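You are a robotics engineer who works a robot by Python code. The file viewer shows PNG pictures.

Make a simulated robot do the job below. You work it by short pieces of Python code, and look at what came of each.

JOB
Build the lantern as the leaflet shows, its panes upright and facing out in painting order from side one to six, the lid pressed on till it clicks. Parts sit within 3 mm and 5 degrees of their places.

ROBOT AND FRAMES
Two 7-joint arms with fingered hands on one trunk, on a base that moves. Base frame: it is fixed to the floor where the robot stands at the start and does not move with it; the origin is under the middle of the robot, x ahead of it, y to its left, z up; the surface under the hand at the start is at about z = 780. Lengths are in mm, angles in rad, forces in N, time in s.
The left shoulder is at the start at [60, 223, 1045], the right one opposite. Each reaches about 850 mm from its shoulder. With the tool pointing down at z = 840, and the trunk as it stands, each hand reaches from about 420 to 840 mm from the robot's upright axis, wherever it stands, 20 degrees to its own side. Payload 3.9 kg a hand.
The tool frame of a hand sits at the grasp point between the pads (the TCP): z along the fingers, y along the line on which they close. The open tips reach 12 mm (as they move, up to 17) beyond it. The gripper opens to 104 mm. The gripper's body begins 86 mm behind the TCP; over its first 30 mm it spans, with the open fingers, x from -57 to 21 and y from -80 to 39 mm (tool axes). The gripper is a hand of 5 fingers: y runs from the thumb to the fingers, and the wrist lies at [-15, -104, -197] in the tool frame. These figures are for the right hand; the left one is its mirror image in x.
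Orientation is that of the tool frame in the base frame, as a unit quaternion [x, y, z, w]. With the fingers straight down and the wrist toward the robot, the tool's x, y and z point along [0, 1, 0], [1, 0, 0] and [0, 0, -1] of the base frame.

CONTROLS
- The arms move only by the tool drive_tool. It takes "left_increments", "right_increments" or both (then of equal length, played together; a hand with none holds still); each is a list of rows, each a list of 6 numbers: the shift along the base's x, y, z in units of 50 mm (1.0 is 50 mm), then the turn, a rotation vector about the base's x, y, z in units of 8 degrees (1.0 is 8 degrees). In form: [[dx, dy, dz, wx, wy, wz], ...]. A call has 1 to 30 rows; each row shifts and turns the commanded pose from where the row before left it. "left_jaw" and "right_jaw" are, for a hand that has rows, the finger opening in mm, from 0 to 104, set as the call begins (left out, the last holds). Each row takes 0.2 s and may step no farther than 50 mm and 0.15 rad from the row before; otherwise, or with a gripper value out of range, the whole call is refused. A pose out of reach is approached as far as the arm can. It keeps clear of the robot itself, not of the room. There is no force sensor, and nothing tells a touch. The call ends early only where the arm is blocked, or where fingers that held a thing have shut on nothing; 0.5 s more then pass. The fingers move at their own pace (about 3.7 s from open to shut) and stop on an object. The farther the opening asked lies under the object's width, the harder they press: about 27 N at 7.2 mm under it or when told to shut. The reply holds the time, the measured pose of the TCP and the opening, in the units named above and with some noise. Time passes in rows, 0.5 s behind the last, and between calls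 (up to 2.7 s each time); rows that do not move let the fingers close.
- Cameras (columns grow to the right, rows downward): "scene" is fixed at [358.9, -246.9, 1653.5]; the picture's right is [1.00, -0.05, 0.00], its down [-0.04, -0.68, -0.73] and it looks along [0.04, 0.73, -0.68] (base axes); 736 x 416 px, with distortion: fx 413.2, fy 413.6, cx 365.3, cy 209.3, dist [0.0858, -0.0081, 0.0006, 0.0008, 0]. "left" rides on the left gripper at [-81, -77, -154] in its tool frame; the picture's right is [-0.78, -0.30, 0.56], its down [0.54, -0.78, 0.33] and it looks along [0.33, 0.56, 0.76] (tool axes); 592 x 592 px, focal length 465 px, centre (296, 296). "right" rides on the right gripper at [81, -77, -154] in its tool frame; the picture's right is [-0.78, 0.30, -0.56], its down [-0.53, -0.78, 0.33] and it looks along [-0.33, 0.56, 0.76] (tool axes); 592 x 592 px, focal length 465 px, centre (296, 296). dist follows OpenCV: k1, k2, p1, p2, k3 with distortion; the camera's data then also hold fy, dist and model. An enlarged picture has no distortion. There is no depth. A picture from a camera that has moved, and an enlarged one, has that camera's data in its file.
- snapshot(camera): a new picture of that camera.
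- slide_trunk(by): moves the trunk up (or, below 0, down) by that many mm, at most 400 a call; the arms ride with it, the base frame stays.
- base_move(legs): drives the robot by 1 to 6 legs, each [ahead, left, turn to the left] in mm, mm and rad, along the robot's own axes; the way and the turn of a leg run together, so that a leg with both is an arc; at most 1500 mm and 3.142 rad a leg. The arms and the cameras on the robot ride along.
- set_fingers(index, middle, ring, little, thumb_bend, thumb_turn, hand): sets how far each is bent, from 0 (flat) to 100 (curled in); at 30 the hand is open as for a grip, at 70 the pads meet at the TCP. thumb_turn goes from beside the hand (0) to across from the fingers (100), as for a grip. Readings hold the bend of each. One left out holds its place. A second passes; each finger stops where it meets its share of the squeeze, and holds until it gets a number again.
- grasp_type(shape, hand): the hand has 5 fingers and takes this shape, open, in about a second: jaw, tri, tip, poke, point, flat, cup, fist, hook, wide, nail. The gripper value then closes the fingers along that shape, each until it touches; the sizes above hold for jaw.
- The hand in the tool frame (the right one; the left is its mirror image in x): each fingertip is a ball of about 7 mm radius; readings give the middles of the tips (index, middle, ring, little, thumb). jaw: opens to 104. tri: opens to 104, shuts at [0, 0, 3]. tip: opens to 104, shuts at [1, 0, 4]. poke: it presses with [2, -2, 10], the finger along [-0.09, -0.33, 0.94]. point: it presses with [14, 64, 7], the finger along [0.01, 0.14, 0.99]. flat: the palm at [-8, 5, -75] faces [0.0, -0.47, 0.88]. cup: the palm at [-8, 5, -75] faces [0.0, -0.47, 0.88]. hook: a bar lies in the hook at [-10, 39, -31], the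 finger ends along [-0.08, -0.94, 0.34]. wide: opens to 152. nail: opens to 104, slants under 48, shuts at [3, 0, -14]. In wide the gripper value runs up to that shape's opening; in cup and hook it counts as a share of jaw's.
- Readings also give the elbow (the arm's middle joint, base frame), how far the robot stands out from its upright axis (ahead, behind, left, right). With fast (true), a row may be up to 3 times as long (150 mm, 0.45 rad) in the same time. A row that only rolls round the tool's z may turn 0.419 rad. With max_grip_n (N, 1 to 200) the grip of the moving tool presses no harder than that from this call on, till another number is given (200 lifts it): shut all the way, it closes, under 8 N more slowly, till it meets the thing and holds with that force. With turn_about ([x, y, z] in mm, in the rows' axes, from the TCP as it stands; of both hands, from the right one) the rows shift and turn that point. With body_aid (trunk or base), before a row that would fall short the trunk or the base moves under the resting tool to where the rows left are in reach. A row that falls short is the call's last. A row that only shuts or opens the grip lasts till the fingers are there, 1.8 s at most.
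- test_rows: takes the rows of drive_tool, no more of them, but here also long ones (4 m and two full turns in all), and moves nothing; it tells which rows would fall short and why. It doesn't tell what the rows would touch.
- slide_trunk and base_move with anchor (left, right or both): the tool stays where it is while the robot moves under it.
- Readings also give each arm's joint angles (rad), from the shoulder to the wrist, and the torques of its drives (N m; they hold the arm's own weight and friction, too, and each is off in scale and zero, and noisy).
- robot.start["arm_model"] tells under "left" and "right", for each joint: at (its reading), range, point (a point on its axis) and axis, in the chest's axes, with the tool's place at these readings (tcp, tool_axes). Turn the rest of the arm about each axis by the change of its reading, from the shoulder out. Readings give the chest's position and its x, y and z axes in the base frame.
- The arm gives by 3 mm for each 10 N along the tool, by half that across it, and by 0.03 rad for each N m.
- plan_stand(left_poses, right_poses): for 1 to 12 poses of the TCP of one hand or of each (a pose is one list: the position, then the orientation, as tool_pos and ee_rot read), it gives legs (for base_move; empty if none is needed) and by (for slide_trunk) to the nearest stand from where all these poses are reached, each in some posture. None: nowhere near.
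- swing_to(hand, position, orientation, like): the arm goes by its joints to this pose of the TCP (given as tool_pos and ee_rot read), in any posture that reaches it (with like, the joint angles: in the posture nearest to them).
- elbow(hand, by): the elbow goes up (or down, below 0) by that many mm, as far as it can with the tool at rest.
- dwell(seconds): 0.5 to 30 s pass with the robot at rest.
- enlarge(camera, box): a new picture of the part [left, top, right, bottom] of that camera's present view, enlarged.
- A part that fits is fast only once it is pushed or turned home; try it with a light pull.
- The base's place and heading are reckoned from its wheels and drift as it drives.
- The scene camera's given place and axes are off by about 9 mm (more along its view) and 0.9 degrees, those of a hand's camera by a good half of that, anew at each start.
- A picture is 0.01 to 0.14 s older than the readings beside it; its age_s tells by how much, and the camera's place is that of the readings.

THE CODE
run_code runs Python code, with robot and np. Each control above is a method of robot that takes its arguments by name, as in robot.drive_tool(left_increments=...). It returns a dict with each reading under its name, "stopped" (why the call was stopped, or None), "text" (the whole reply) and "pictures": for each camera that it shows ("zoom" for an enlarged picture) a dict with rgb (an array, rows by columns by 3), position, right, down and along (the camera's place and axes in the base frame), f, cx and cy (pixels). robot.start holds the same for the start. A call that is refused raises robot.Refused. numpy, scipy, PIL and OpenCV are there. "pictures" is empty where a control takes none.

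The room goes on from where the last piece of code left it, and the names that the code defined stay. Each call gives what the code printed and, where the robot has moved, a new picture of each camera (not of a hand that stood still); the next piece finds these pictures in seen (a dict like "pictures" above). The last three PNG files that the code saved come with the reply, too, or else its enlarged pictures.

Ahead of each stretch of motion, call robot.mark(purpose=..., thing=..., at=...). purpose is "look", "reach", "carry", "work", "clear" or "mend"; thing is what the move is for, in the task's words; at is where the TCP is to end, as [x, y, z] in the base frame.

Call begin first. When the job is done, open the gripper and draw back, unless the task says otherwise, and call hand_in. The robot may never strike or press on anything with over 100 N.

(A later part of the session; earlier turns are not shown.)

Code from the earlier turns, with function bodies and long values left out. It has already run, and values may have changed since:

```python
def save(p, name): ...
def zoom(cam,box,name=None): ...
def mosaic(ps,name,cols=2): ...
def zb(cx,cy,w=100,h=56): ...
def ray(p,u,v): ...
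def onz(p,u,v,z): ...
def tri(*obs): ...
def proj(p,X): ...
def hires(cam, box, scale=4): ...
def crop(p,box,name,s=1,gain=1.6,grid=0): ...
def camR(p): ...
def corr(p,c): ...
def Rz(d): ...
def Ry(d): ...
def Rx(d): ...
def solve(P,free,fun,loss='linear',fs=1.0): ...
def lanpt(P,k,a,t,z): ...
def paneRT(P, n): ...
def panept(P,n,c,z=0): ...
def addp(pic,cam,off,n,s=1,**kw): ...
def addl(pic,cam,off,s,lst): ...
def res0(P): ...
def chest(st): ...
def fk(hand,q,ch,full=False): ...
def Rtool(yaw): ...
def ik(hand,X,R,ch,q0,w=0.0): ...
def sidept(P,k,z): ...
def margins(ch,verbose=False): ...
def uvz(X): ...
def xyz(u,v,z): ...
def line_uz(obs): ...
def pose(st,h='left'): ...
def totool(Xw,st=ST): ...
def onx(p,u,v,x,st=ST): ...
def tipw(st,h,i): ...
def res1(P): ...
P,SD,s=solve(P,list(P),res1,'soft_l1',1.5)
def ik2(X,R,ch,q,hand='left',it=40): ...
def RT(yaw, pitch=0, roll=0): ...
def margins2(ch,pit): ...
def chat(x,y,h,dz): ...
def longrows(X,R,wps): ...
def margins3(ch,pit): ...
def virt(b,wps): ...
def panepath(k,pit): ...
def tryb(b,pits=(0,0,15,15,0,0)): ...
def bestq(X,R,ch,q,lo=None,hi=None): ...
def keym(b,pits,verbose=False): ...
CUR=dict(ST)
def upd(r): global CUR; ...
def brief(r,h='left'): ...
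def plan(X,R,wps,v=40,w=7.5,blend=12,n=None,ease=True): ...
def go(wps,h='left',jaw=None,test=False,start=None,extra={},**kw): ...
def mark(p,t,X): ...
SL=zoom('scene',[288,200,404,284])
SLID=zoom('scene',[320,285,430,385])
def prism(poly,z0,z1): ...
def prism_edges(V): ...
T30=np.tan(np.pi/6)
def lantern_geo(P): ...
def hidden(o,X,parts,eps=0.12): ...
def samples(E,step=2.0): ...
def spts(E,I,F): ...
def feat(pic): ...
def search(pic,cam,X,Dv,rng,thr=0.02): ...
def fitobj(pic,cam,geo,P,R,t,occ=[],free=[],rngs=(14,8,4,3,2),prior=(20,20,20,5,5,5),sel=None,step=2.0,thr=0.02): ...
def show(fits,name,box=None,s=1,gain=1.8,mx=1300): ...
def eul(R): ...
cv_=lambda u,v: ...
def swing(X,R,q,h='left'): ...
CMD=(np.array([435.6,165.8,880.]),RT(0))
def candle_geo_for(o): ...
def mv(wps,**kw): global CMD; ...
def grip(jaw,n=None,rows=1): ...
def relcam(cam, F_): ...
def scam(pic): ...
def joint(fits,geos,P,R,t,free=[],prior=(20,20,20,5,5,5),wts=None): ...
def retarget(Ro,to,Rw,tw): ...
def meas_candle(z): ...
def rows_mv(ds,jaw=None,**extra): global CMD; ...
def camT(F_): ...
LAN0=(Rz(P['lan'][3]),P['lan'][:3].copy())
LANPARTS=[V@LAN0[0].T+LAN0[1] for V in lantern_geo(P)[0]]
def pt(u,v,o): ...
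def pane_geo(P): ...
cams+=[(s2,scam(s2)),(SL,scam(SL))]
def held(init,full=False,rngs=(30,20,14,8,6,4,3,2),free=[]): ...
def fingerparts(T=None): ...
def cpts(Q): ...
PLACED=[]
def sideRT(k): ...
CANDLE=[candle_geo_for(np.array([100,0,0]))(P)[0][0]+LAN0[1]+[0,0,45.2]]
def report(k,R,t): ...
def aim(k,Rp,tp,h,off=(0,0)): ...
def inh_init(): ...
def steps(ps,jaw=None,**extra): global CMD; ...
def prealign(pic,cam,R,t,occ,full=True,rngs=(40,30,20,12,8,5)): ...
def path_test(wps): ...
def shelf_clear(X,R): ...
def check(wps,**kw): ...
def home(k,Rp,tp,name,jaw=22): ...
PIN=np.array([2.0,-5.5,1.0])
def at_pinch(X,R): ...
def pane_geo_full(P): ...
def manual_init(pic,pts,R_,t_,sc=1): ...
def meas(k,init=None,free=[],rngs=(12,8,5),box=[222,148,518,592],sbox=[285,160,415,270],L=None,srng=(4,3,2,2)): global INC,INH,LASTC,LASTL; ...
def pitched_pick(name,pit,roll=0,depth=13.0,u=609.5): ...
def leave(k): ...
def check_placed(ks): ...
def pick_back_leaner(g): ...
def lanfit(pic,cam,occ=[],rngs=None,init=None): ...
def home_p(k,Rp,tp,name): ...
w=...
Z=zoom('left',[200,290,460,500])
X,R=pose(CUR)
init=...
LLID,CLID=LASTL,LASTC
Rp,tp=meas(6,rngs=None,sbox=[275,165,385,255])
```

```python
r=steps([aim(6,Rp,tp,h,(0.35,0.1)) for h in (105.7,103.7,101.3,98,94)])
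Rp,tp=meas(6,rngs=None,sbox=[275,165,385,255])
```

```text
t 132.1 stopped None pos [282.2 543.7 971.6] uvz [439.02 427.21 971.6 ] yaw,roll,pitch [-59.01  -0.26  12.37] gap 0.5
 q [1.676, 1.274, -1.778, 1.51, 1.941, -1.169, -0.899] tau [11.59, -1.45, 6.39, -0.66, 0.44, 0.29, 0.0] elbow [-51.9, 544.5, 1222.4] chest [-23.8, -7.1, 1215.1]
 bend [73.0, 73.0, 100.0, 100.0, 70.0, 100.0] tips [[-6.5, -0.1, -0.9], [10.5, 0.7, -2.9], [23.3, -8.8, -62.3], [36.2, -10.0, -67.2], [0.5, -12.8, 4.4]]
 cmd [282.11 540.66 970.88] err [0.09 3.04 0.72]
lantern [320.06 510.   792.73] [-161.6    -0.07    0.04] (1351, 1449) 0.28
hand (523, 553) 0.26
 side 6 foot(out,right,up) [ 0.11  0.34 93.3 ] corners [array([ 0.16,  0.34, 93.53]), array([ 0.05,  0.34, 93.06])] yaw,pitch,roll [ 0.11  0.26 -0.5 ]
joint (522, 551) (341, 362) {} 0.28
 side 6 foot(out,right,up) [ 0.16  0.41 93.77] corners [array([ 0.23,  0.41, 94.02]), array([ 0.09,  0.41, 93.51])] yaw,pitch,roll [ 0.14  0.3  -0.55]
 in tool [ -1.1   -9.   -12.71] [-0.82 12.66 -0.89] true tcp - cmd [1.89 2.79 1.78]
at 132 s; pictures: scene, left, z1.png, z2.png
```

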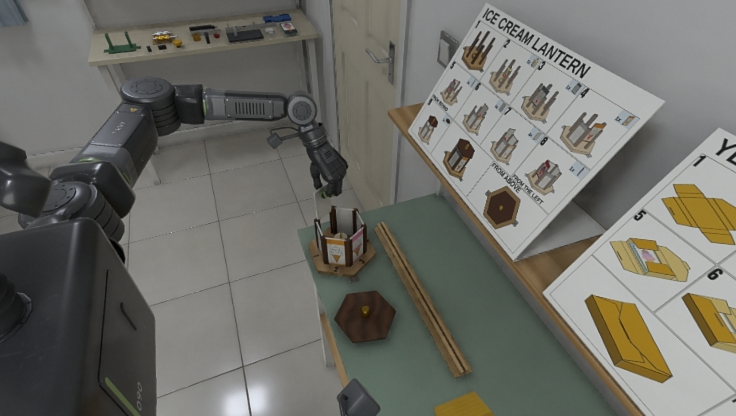

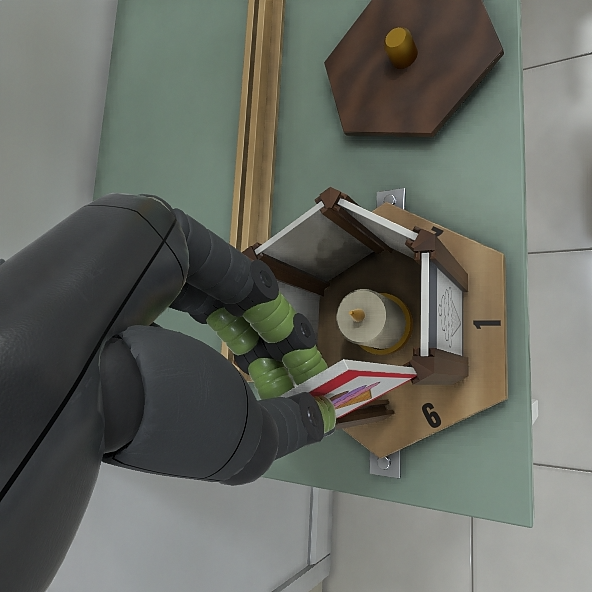

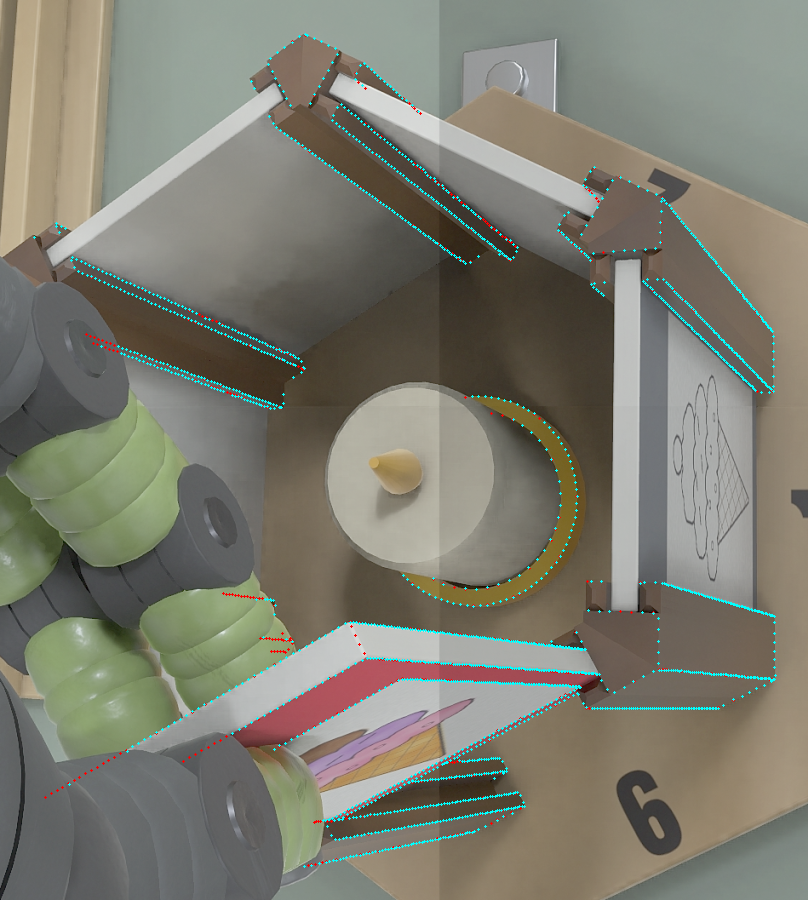

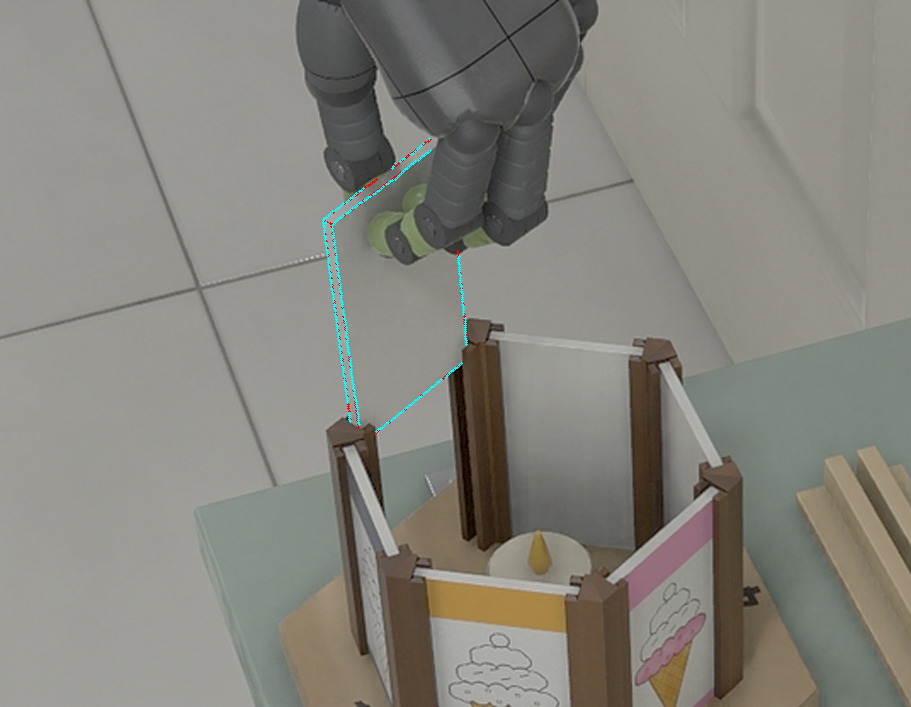

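```python
t=LAN0[1]+[0,0,P['Hc']]
Fc=fitobj(LASTL,LASTC,candle_geo_for(LASTC['position']-t),P,np.eye(3),t,occ=LANPARTS,rngs=(8,4,3,2),prior=(5,5,5,.02,.02,.02),step=1,thr=0.012,sel=lambda X:X[:,2]>-25);print('candle',Fc['t']-t,Fc['N'],Fc['rms'])
r=home_p(6,Rp,tp,'pane six (red)')
sl=scam(SLID);hv=lambda u,v:(1220+u/1.7,20+v/1.7)
pairs=[((376,146),(781,551)),((927,54),(435,596)),((1160,497),(235,358)),((765,1020),(372,95)),((208,1033),(687,58)),((51,608),(893,274))]
V=[]
for a_,b_ in pairs:
    X_,e=tri((CLID,*hv(*a_)),(sl,*cv_(*b_)));V.append(X_);print(uvz(X_),e)
V=np.array(V);c0=V.mean(0);print(uvz(c0),np.linalg.norm(V-c0,axis=1),np.degrees(np.arctan2(*(V-c0)[:,1::-1].T))%60)
print('knob top',uvz(tri((CLID,*hv(502,447)),(sl,*cv_(566,252)))[0]))
```

```text
candle [ 0.36 -0.61  0.1 ] (142, 142) 0.19971823235734704
t 134.2 stopped None pos [281.4 544.  877.7] uvz [438.35 427.75 877.7 ] yaw,roll,pitch [-59.19  -0.49  12.73] gap 0.5
 q [1.503, 1.206, -1.85, 1.422, 1.979, -0.958, -1.009] tau [10.96, 0.65, 5.49, -1.08, 0.12, 0.31, -0.02] elbow [-33.0, 539.6, 1197.8] chest [-23.9, -7.4, 1215.0]
 bend [73.0, 73.0, 100.0, 100.0, 70.0, 100.0] tips [[-6.5, -0.1, -0.9], [10.5, 0.7, -2.9], [23.3, -8.8, -62.3], [36.2, -10.0, -67.2], [0.5, -12.8, 4.4]]
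 cmd [283.34 541.16 875.91] err [-1.94  2.84  1.79]
t 135.2 stopped None pos [282.7 544.8 876.9] uvz [439.84 428.1  876.9 ] yaw,roll,pitch [-59.02  -0.58  12.78] gap 19.1
 q [1.499, 1.206, -1.85, 1.422, 1.979, -0.956, -1.009] tau [11.93, 0.94, 5.23, -1.22, 0.03, -0.1, 0.03] elbow [-32.6, 543.2, 1198.7] chest [-23.5, -7.5, 1214.9]
 bend [73.0, 73.0, 100.0, 100.0, 56.0, 100.0] tips [[-7.4, 1.3, -1.5], [10.5, 0.7, -2.9], [23.3, -8.8, -62.3], [36.2, -10.0, -67.2], [1.8, -31.4, 3.2]]
[475.36  89.45 793.64] [0.4, 0.4]
[401.37 106.5  793.54] [0.2, 0.2]
[379.07 178.27 792.98] [0.1, 0.1]
[430.74 234.18 793.43] [0.3, 0.3]
[504.85 217.   793.66] [0.2, 0.2]
[526.82 144.75 793.45] [0.2, 0.2]
[453.04 161.69 793.45] [75.62 75.6  75.8  75.84 75.79 75.71] [5.52 5.24 5.72 5.45 5.22 5.42]
knob top [452.97 161.98 818.48]
at 135 s; pictures: scene, left
```

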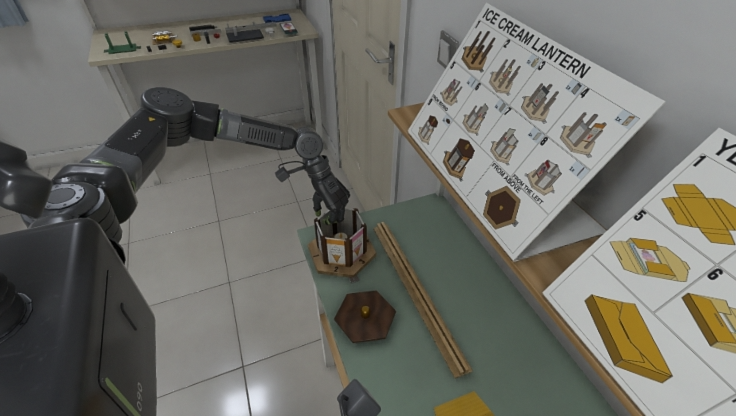

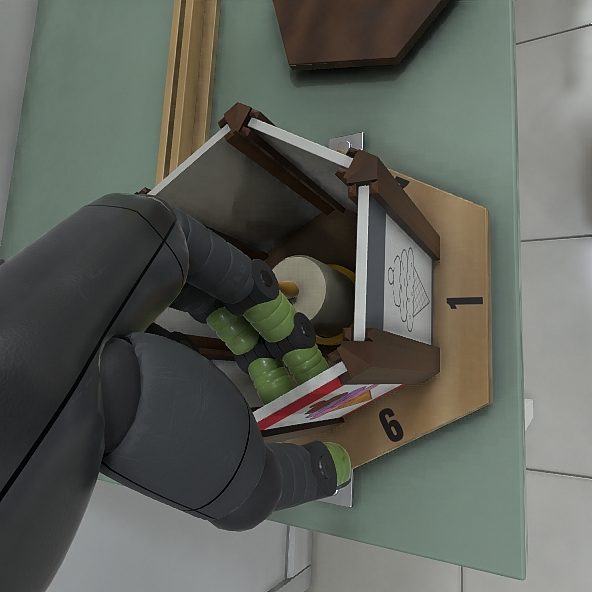

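```python
P.update(Rl=75.9,Tl=6.0,Rk=10.2,Hk=25.0,Rk2=7.4)
def lid_geo_for(o):
    def g(P):
        an=np.radians(30+60*np.arange(6));V=prism(np.stack([P['Rl']*np.cos(an),P['Rl']*np.sin(an)],1),-P['Tl'],0);E=prism_edges(V)
        an=np.linspace(0,2*np.pi,25);ring=lambda r,z:np.stack([r*np.cos(an),r*np.sin(an),0*an+z],1)
        rs=[ring(P['Rk2'],P['Hk']),ring(P['Rk'],0)]
        for c in rs: E+=list(zip(c[:-1],c[1:]))
        return [V,np.r_[rs[0],ring(P['Rk'],P['Hk']-4),rs[1]]],np.array(E)
    return g
lid_geo=lid_geo_for(None)
Rl0,tl0=Rz(35.4),c0
fs=[fitobj(p_,c_,lid_geo,P,Rl0,tl0,rngs=(4,3,2),step=1,prior=(1,1,1,.1,.1,1),free=['Tl','Rk','Rk2','Hk']) for p_,c_ in ((LLID,CLID),(SLID,sl),cams[0])]
Rl0,tl0,q_,e=joint(fs,[lid_geo]*3,P,Rl0,tl0,['Rl','Tl','Rk','Rk2','Hk']);print(uvz(tl0),eul(Rl0),q_,e,[f['N'] for f in fs]);P.update(q_)
crop(zoom('left',[275,0,455,120]),[0,0,592,330],'z1.png',s=2,gain=2.4)
lv=leave(6)
r=steps([lv[0],((lv[0][0]+lv[1][0])/2,CMD[1]),lv[1]])
KG=np.array([tl0[0]-0.8,tl0[1]-0.3,806.5]);YG=8
mark('reach','lid',KG)
if r and not r['stopped']: r=mv([(xyz(440,270,935),RT(-25,5)),(KG+[0,0,75],RT(YG-4,0.5)),(KG+[0,0,38],RT(YG))],v=40,w=8,blend=12,jaw=36)
print(CUR['left_shape'])
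check_placed([2,3,5,6])
```

```text
[452.95 162.04 794.34] [35.33  0.14  0.24] {'Rl': 75.83, 'Tl': 6.57, 'Rk': 10.95, 'Rk2': 8.07, 'Hk': 24.15} 0.49 [(626, 694), (757, 773), (380, 772)]
t 136.5 stopped None pos [289.4 536.5 925.2] uvz [443.59 418.11 925.2 ] yaw,roll,pitch [-59.08  -0.48  12.72] gap 15.6
 q [1.583, 1.227, -1.803, 1.477, 1.941, -1.065, -0.922] tau [12.22, -1.25, 5.84, -0.96, 0.36, 0.23, 0.0] elbow [-34.7, 543.1, 1211.7] chest [-23.7, -7.1, 1214.9]
 bend [73.0, 73.0, 100.0, 100.0, 58.0, 100.0] tips [[-5.1, -0.2, -1.2], [10.5, 0.7, -2.9], [23.3, -8.8, -62.3], [36.2, -10.0, -67.2], [2.2, -28.7, 2.6]]
 cmd [289.31 535.84 923.91] err [0.09 0.66 1.29]
t 139.9 stopped None pos [378.4 297.6 846.3] uvz [452.85 163.34 846.3 ] yaw,roll,pitch [ 8.05 -0.1  -0.06] gap 36.1
 q [1.337, 0.749, -1.85, 1.979, 0.524, -1.236, 1.676] tau [13.72, -0.28, 5.4, 0.57, -0.84, -0.07, 0.0] elbow [103.4, 492.0, 1148.4] chest [-24.2, -10.4, 1215.0]
 bend [56.0, 56.0, 95.0, 96.0, 56.0, 100.0] tips [[-8.8, 25.6, 4.1], [7.8, 25.5, 4.6], [25.0, -6.1, -55.3], [35.5, -7.6, -61.1], [0.3, -25.6, 3.0]]
tri
2 [-0.  -0.  -0.1] (158, 237) 0.32
3 [ 0.    0.   -0.35] (206, 226) 0.27
5 [-0.   -0.    0.87] (127, 129) 0.17
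6 [0.   0.   1.07] (121, 124) 0.13
at 140 s; pictures: scene, left, z1.png, z2.png
```

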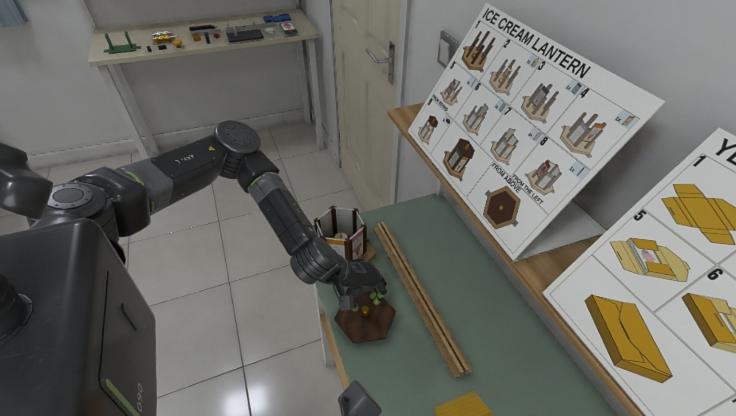

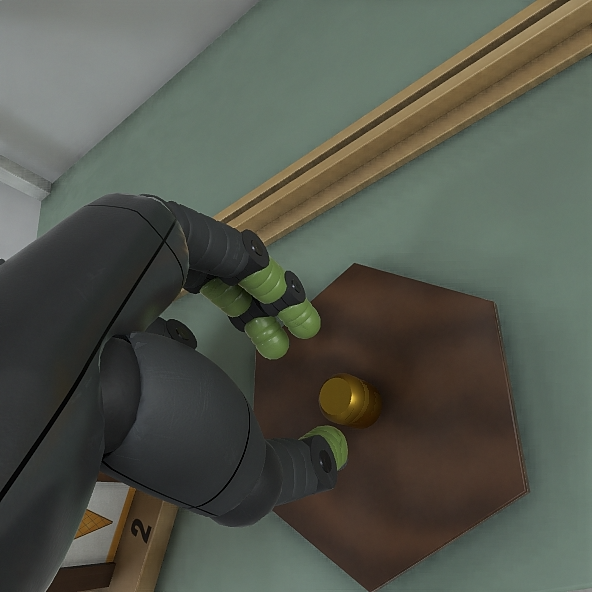

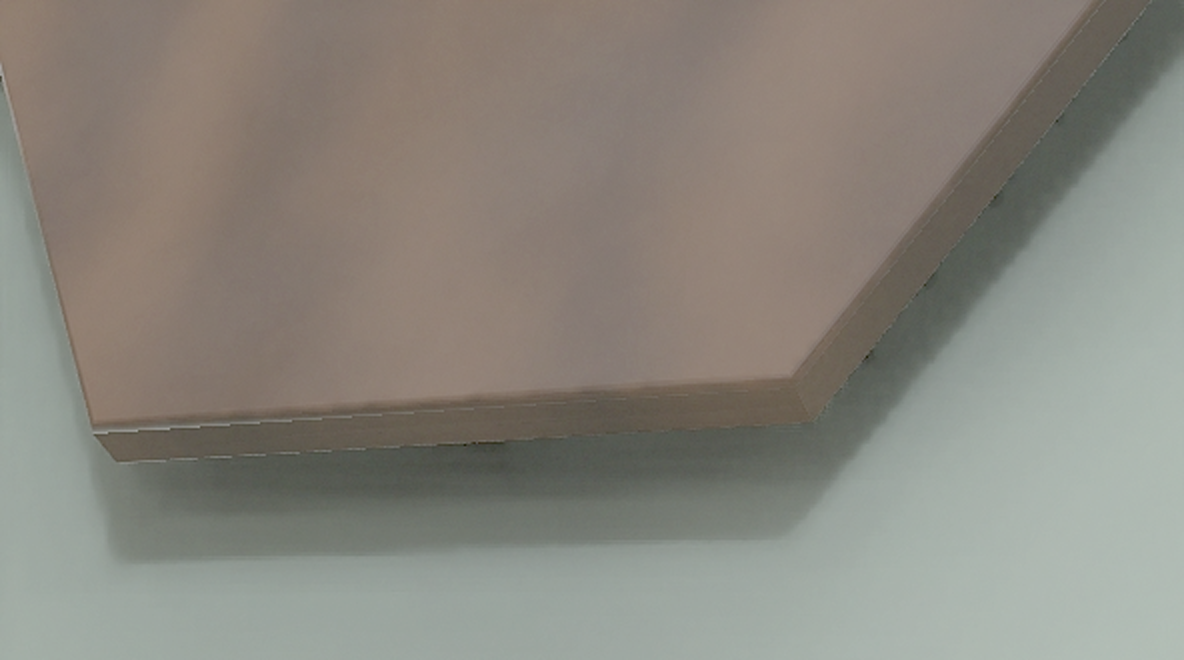

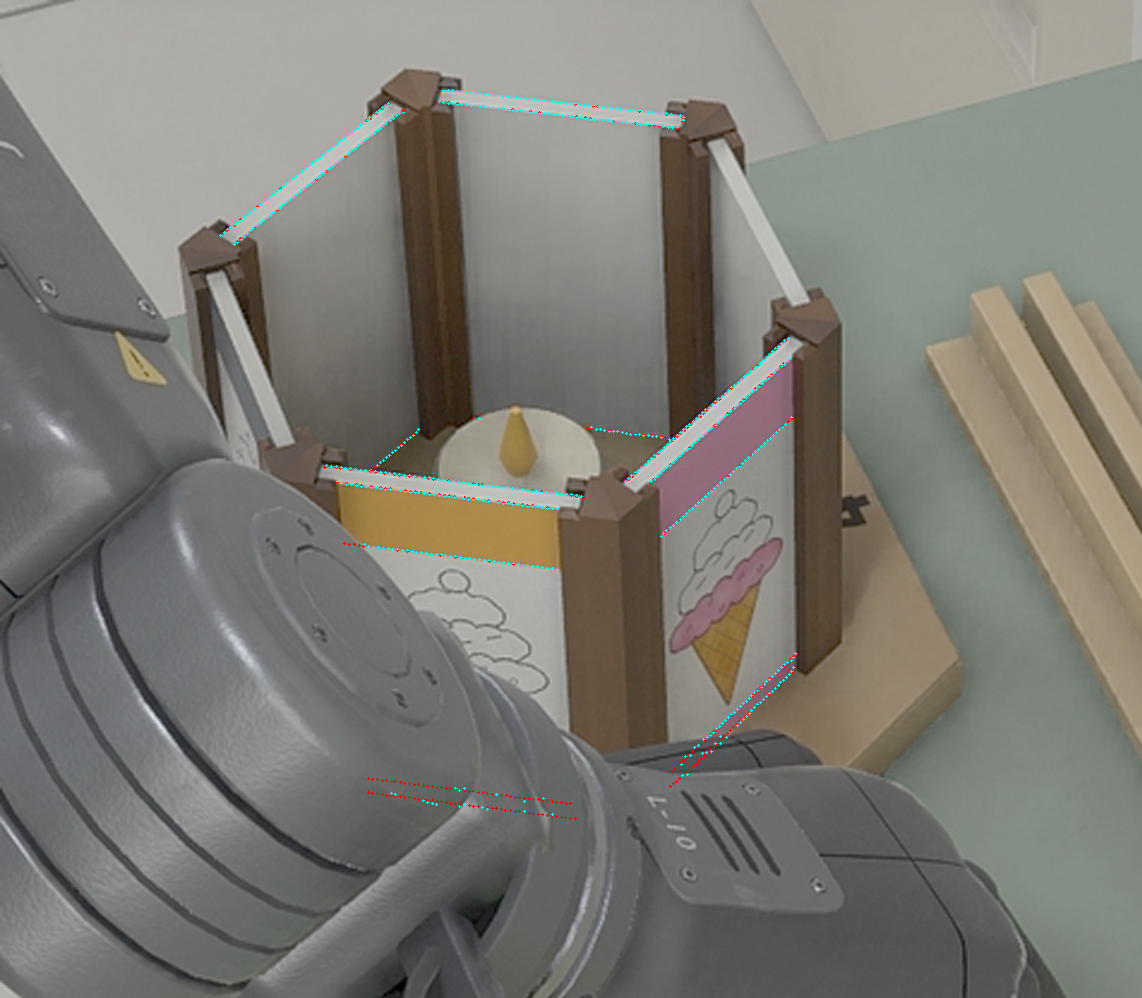

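```python
L=hires('left',[240,250,536,592],4);c=corr(L,P['cl'])
F_=fitobj(L,c,lid_geo,P,Rz(35.33),tl0,occ=fingerparts(),rngs=(24,16,8,4,3,2),step=1,prior=(3,3,3,.1,.1,1),free=['Rk','Rk2','Hk'])
print(uvz(F_['t']),eul(F_['R']),F_['N'],F_['rms'],{k:round(float(F_['Q'][k]),2) for k in ['Rk','Rk2','Hk']})
CT=np.array([-81,-77,-154.])
def tcp_from_cam(pic): 
    R=pose(CUR)[1];return np.array(pic['position'])-R@CT
print('lid in tool',(F_['t']-tcp_from_cam(L))@pose(CUR)[1],totool(F_['t'],CUR),'cmd',uvz(CMD[0]))
show([F_],'z1.png',mx=1100)
```

```text
[453.65 163.81 794.35] [35.35 -0.07 -0.09] (505, 568) 0.4903262862817869 {'Rk': 10.78, 'Rk2': 8.03, 'Hk': 24.71}
lid in tool [-1.19  0.65 52.6 ] [ 0.44  0.8  51.95] cmd [452.1 162.  844.5]
at 140 s; pictures: z1.png
```

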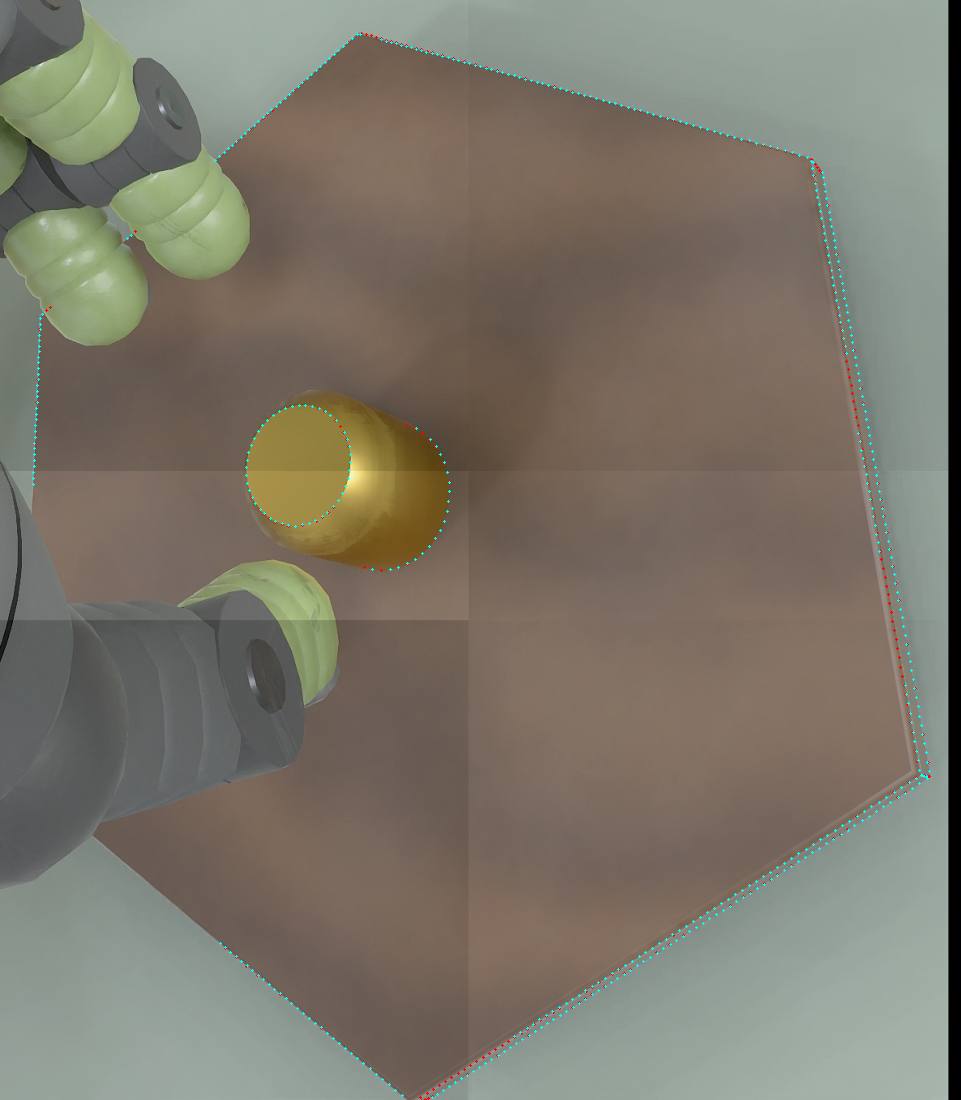

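```python
P.update(Rk=10.8,Rk2=8.04,Hk=24.6)
KG=KG+RT(YG)@[-0.3,-1.5,0]+[0,0,0.8]
r=mv([(KG,RT(YG))],v=14)
if r and not r['stopped']: r=grip(0,25)
L=hires('left',[222,222,592,592],4);c=corr(L,P['cl'])
F_=fitobj(L,c,lid_geo,P,Rz(35.33),F_['t'],occ=fingerparts(),rngs=(40,30,24,16,8,4,3,2),step=1,prior=(3,3,3,2,2,2))
print(uvz(F_['t']),eul(F_['R']),F_['N'],F_['rms'],'lid in tool',totool(F_['t'],CUR))
INC=(camR(c).T@F_['R'],(F_['t']-c['position'])@camR(c))
show([F_],'z1.png',mx=1100)
```

```text
t 141.2 stopped None pos [377.  296.4 809.5] uvz [451.14 162.64 809.5 ] yaw,roll,pitch [ 7.95 -0.1  -0.06] gap 36.1
 q [1.276, 0.714, -1.885, 1.908, 0.449, -1.185, 1.719] tau [13.76, -0.32, 5.54, 1.08, -0.64, -0.22, 0.05] elbow [106.8, 484.5, 1131.6] chest [-23.7, -8.4, 1215.0]
 bend [56.0, 56.0, 95.0, 96.0, 56.0, 100.0] tips [[-8.8, 25.6, 4.1], [7.8, 25.5, 4.6], [25.0, -6.1, -55.3], [35.5, -7.6, -61.1], [0.3, -25.6, 3.0]]
t 143.0 stopped None pos [377.  296.8 809.2] uvz [451.27 163.02 809.2 ] yaw,roll,pitch [ 8.05 -0.1  -0.06] gap 13.5
 q [1.276, 0.714, -1.885, 1.906, 0.449, -1.185, 1.719] tau [14.72, 0.13, 5.8, 1.36, -0.76, -0.13, 0.01] elbow [106.8, 484.5, 1131.6] chest [-23.6, -8.4, 1215.0]
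 bend [66.0, 65.0, 98.0, 100.0, 63.0, 100.0] tips [[-7.9, 12.4, 3.9], [9.7, 13.2, 3.6], [23.3, -7.2, -60.1], [35.5, -6.4, -66.0], [-1.4, -15.1, 3.7]]
[454.94 163.24 793.09] [39.21 -0.51 -0.51] (267, 547) 0.6450144677074408 lid in tool [-0.27  3.65 16.11]
at 143 s; pictures: scene, left, z1.png
```

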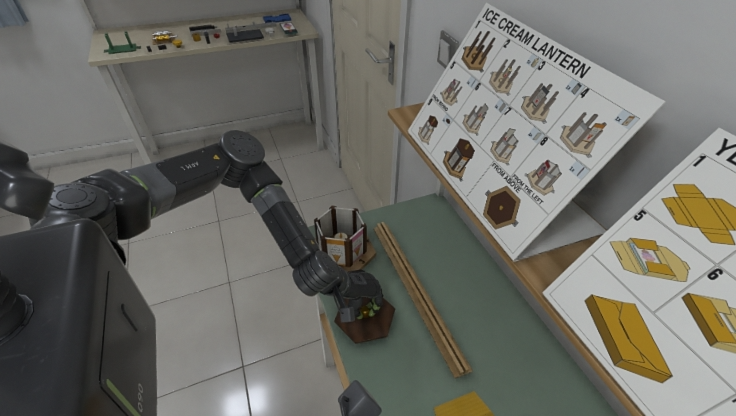

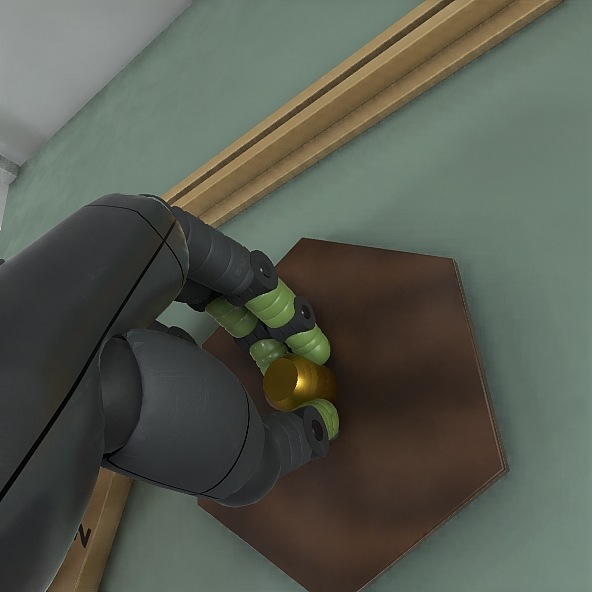

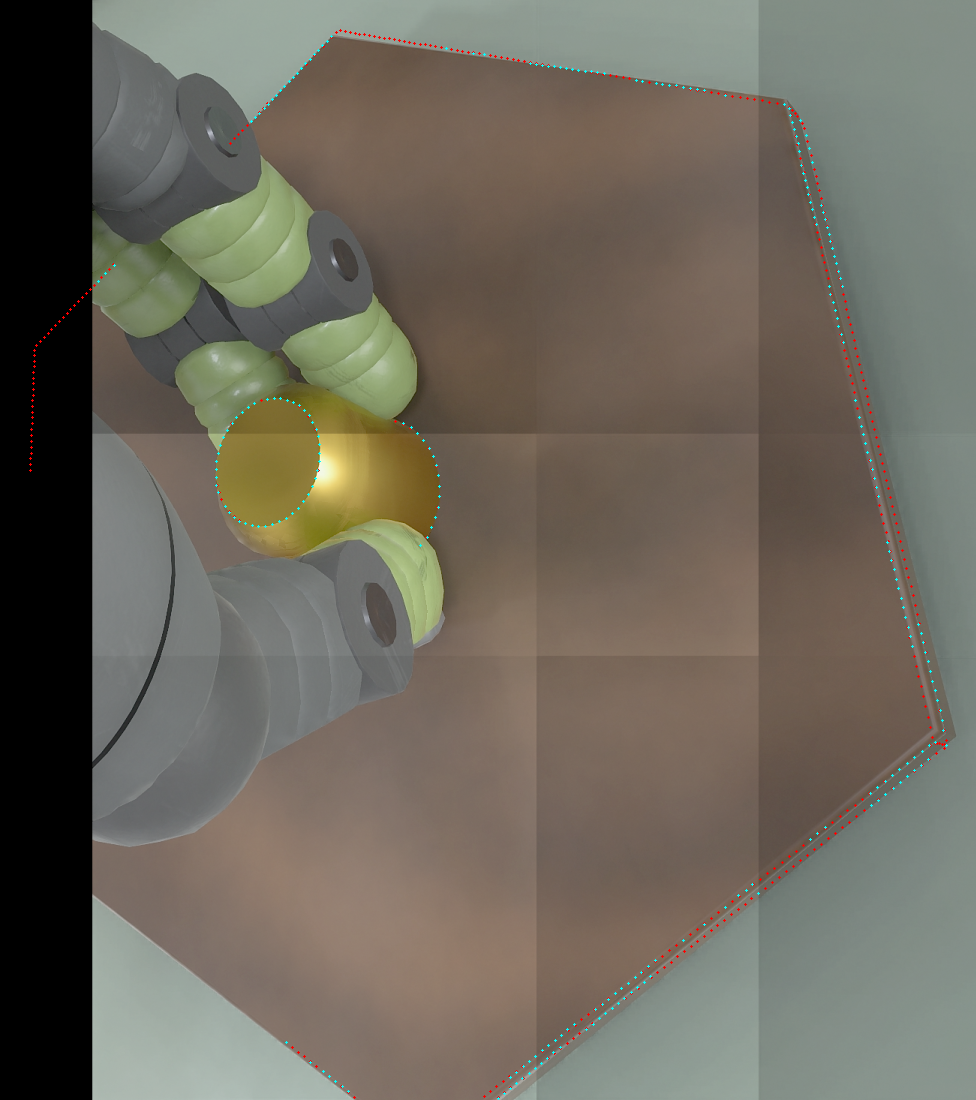

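```python
def lid_geo_for(o):
    an=np.radians(60+60*np.arange(6));vis=(np.stack([np.cos(an),np.sin(an)],1)@o[:2])>P['Rl']*np.cos(np.pi/6)
    keep=[6+i if vis[i] else 12+i for i in range(6)]+list(range(18,18+48))
    def g(P):
        parts,E=lid_geo(P);return parts,E[keep]
    return g
def lidfit(pic,cam,R,t,occ,rngs=(24,16,8,4,3,2),yaws=(0,),prior=(3,3,3,2,2,2),free=[]):
    best=None
    for dy in yaws:
        g=lid_geo_for((cam['position']-t)@R)
        F_=fitobj(pic,cam,g,P,R@Rz(dy),t,occ=occ,rngs=rngs,step=1,prior=prior,free=free);F_['g']=g
        if best is None or F_['N'][0]>best['N'][0]: best=F_
    return best
F_=lidfit(L,c,F_['R'],F_['t'],fingerparts(),yaws=(0,1))
print(uvz(F_['t']),eul(F_['R']),F_['N'],F_['rms'],'lid in tool',totool(F_['t'],CUR))
INC=(camR(c).T@F_['R'],(F_['t']-c['position'])@camR(c))
dy=18.33-eul(F_['R'])[0];Rf=RT(YG+dy);off=np.array([0,2.5,15.5])
top=np.array([*LAN0[1][:2],926.])
w=[(CMD[0]+[0,0,40],RT(YG)),(xyz(456,205,946),RT(YG+dy*0.4)),(top-Rf@off,Rf)]
path_test(w+[(top-Rf@off-[0,0,35],Rf)])
mark('carry','lid',top-Rf@off-[0,0,21])
r=mv(w,v=32,blend=9)
crop(zoom('scene',[285,175,405,270]),[100,0,636,416],'z2.png',s=2.2)
```

```text
[455.28 163.91 791.79] [40.01  0.04 -2.17] (250, 380) 0.5003276817005315 lid in tool [ 0.35  4.08 17.41]
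every row is in reach
t 146.6 stopped None pos [318.4 510.8 941.4] uvz [463.02 384.59 941.4 ] yaw,roll,pitch [-13.57   0.08   0.08] gap 11.8
 q [1.625, 1.356, -1.862, 1.843, 1.278, -0.707, 0.374] tau [11.05, -1.64, 6.86, -0.55, -0.26, 0.71, 0.09] elbow [-78.3, 541.7, 1214.4] chest [-25.1, -8.8, 1216.0]
 bend [69.0, 65.0, 100.0, 100.0, 63.0, 100.0] tips [[-10.1, 9.8, 3.1], [9.3, 13.8, 3.9], [25.1, -3.6, -66.4], [36.5, -4.9, -71.7], [-1.4, -14.0, 1.7]]
at 147 s; pictures: scene, left, z2.png
```

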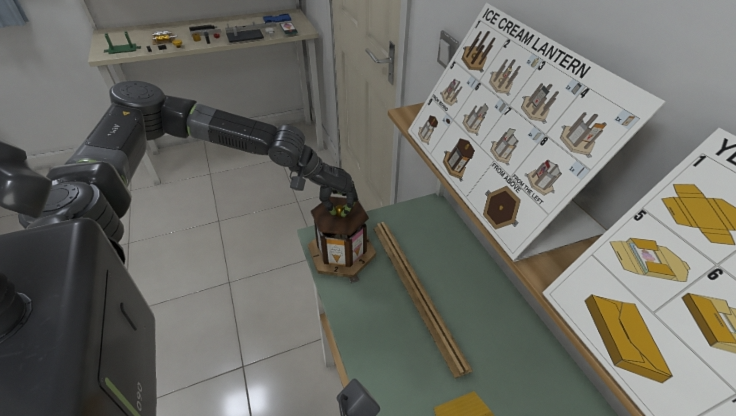

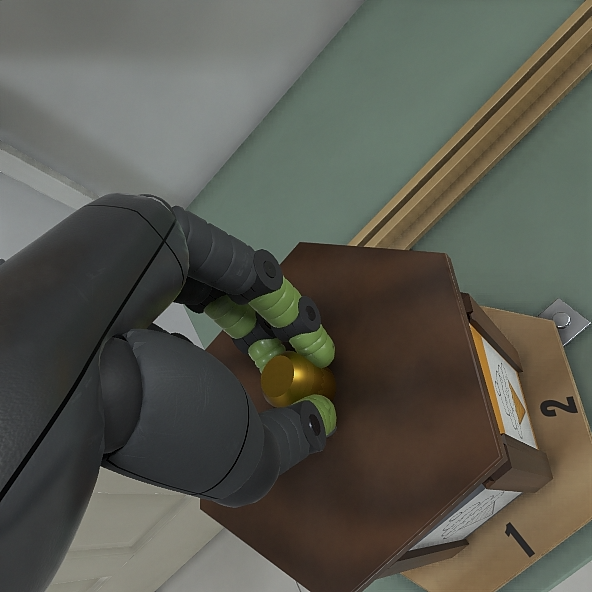

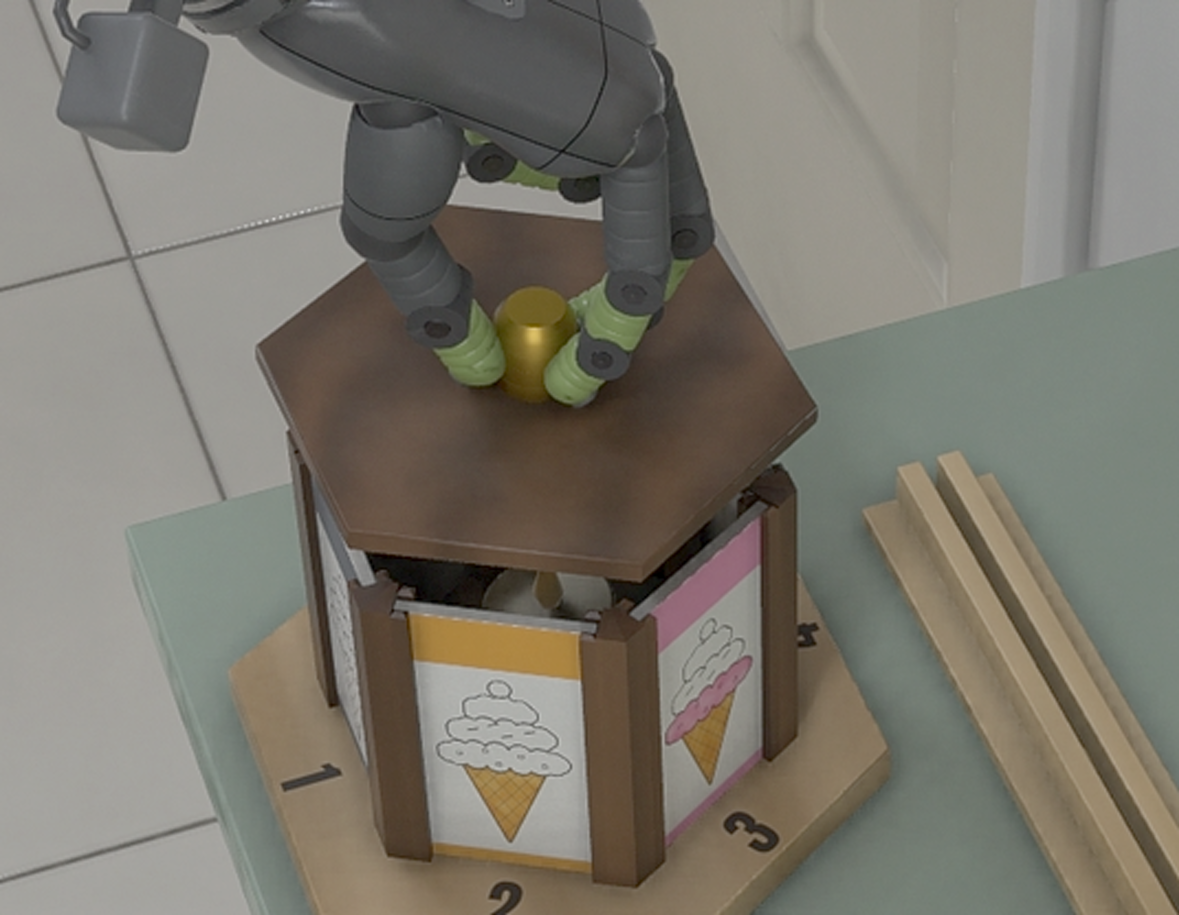

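```python
def meas_lid(init=None,yaws=(0,),rngs=(16,8,4,3,2),srng=(6,4,3,2),L=None,free=[]):
    global INC,LASTL,LASTC,INH
    L=L or hires('left',[148,222,592,592],4);LASTL=L;c=corr(L,P['cl']);fp=fingerparts()
    if init is None: init=(camR(c)@INC[0],c['position']+camR(c)@INC[1])
    F1=lidfit(L,c,*init,fp,rngs=rngs,yaws=yaws)
    pp=[V@F1['R'].T+F1['t'] for V in lid_geo(P)[0]]
    FL=lanfit(L,c,occ=fp+pp+PLACED+CANDLE)
    A=LAN0[0]@FL['R'].T;tr=lambda X:(X-FL['t'])@A.T+LAN0[1]
    LASTC=F1['cam']=relcam(c,FL);occ=[tr(v) for v in fp];R,t=A@F1['R'],tr(F1['t'])
    rep=lambda s,R,t,*a:print(s,t-LAN0[1],'yaw',round(eul(R)[0]-18.33,2),'tilt(x,y of normal, deg)',np.degrees(R[:2,2]),*a)
    rep('hand',R,t,F1['N'],round(F1['rms'],2))
    S=zoom('scene',[288,185,398,270]);s=scam(S)
    for i,rg in enumerate(srng):
        if i>=2: F1=lidfit(L,LASTC,R,t,occ,rngs=(4,3,2),prior=(.3,)*6)
        F2=lidfit(S,s,R,t,occ,rngs=(rg,3,2),prior=(.5,)*6)
        R,t,q_,e=joint([F1,F2],[F1['g'],F2['g']],P,R,t,free,wts=[0.5,1]);P.update(q_)
    rep('scene',F2['R'],F2['t'],F2['N'],round(F2['rms'],2));rep('joint',R,t,F1['N'],e,q_)
    X,Rt=pose(CUR);X,Rt=tr(X),A@Rt
    INH=(Rt.T@R,(t-X)@Rt);print(' in tool',INH[1],'true tcp - cmd',X-CMD[0])
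    Rc=camR(LASTC);INC=(Rc.T@R,(t-LASTC['position'])@Rc)
    show([F1,FL],'z1.png',mx=1100);show([F2],'z2.png',box=[120,0,616,416],s=2.2)
    return R,t
Rl,tl=meas_lid(yaws=(0,-2,2,4,-4),rngs=(40,24,16,8,4,3,2))
```

```text
lantern [321.09 510.57 793.46] [-161.7    -0.06    0.06] (579, 642) 0.24
hand [  0.2    1.31 133.09] yaw 2.65 tilt(x,y of normal, deg) [2.6  1.29] (314, 369) 0.35
scene [  0.13   2.05 132.43] yaw 2.74 tilt(x,y of normal, deg) [2.6  1.36] (421, 440) 0.26
joint [  0.18   1.31 133.11] yaw 2.65 tilt(x,y of normal, deg) [2.6  1.36] (314, 369) 0.24 {}
 in tool [ 0.99  3.06 14.83] true tcp - cmd [-0.28  0.23  0.24]
at 147 s; pictures: z1.png, z2.png
```

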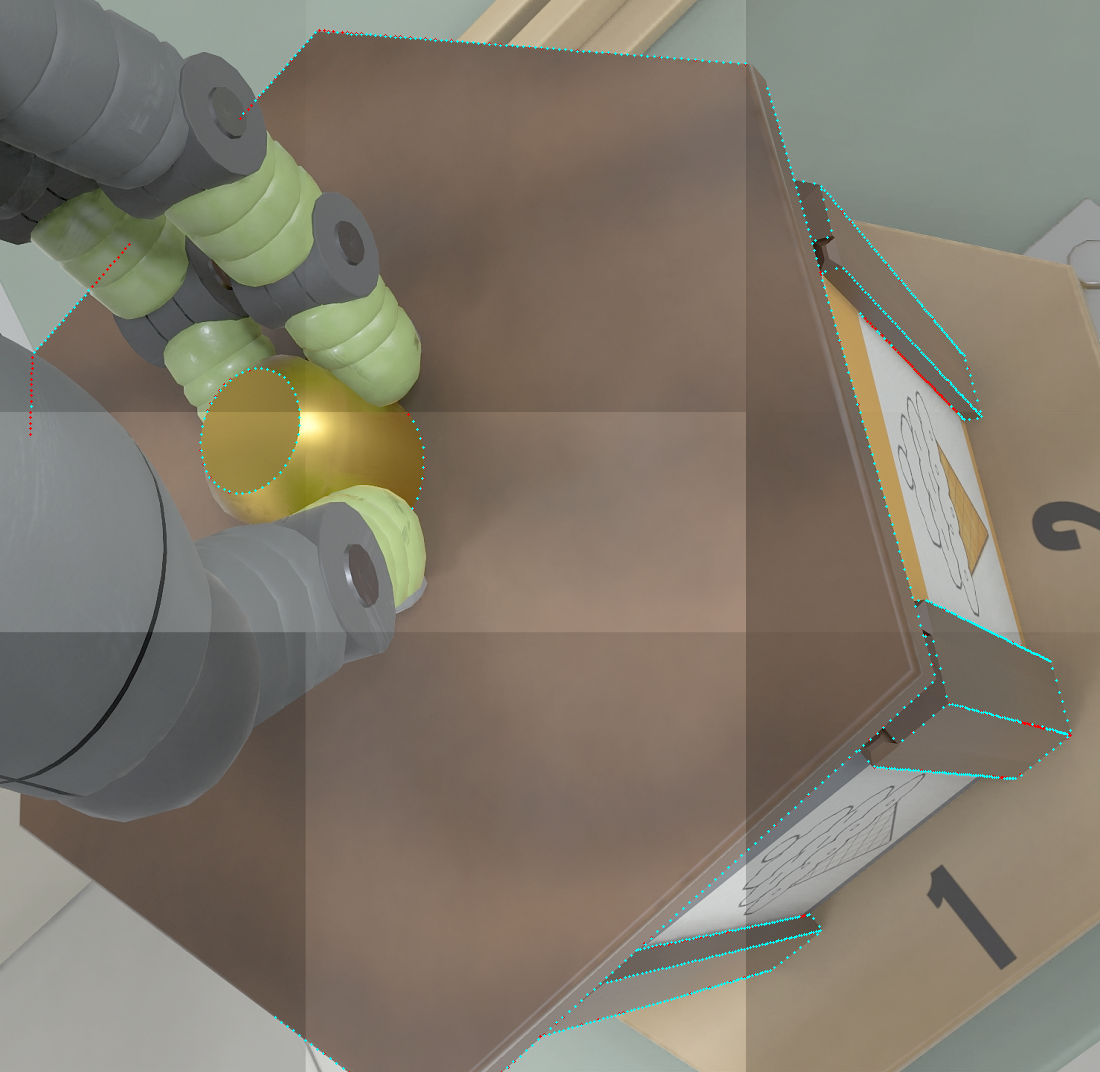

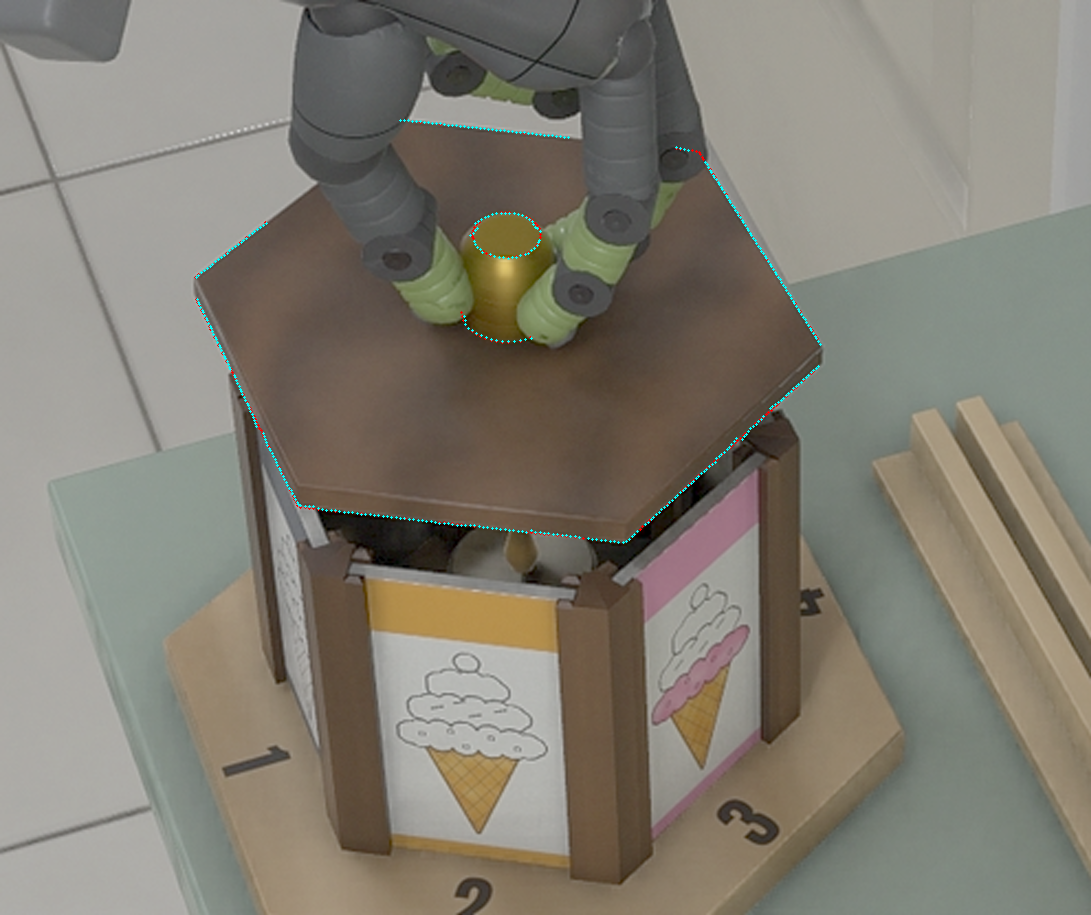

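```python
def aiml(Rl,tl,h,off=(0,0)): return retarget(Rl,tl,Rz(18.33),LAN0[1]+[off[0],off[1],h])
c_=cams[0][1];s_=scam(SL)
print('post apex',tri((c_,1150+537,1380+182),(cams[1][1],*proj(cams[1][1],lanpt(P,2,56.5,56.5*T30,104.5))[0])))
r=mv([aiml(Rl,tl,120.5)],v=7,w=2)
Rl,tl=meas_lid(yaws=(0,-1,1))
```

```text
post apex (array([340.95, 446.16, 899.07]), [1.9, 1.9])
t 147.9 stopped None pos [317.1 510.3 926.7] uvz [461.63 384.52 926.7 ] yaw,roll,pitch [-16.38   1.09  -2.77] gap 10.8
 q [1.585, 1.375, -1.876, 1.852, 1.243, -0.607, 0.335] tau [10.78, -0.33, 6.95, -0.09, -0.16, 0.8, 0.08] elbow [-84.9, 541.3, 1211.9] chest [-25.2, -8.7, 1216.0]
 bend [71.0, 62.0, 100.0, 100.0, 64.0, 100.0] tips [[-9.1, 4.0, 2.6], [8.9, 16.5, 5.3], [25.1, -3.6, -66.4], [36.5, -4.9, -71.7], [3.9, -12.5, 1.6]]
lantern [321.82 510.71 793.85] [-161.72    0.05    0.05] (481, 537) 0.18
hand [ -0.17   0.39 119.66] yaw 0.03 tilt(x,y of normal, deg) [0.83 0.36] (86, 357) 0.52
scene [  0.16   0.59 119.58] yaw 0.16 tilt(x,y of normal, deg) [ 0.54 -1.3 ] (197, 430) 0.56
joint [ -0.02   0.64 119.4 ] yaw 0.18 tilt(x,y of normal, deg) [ 0.58 -1.17] (89, 356) 0.51 {}
 in tool [ 0.7   3.94 13.68] true tcp - cmd [-1.15  1.21 -2.06]
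at 148 s; pictures: scene, left, z1.png, z2.png
```

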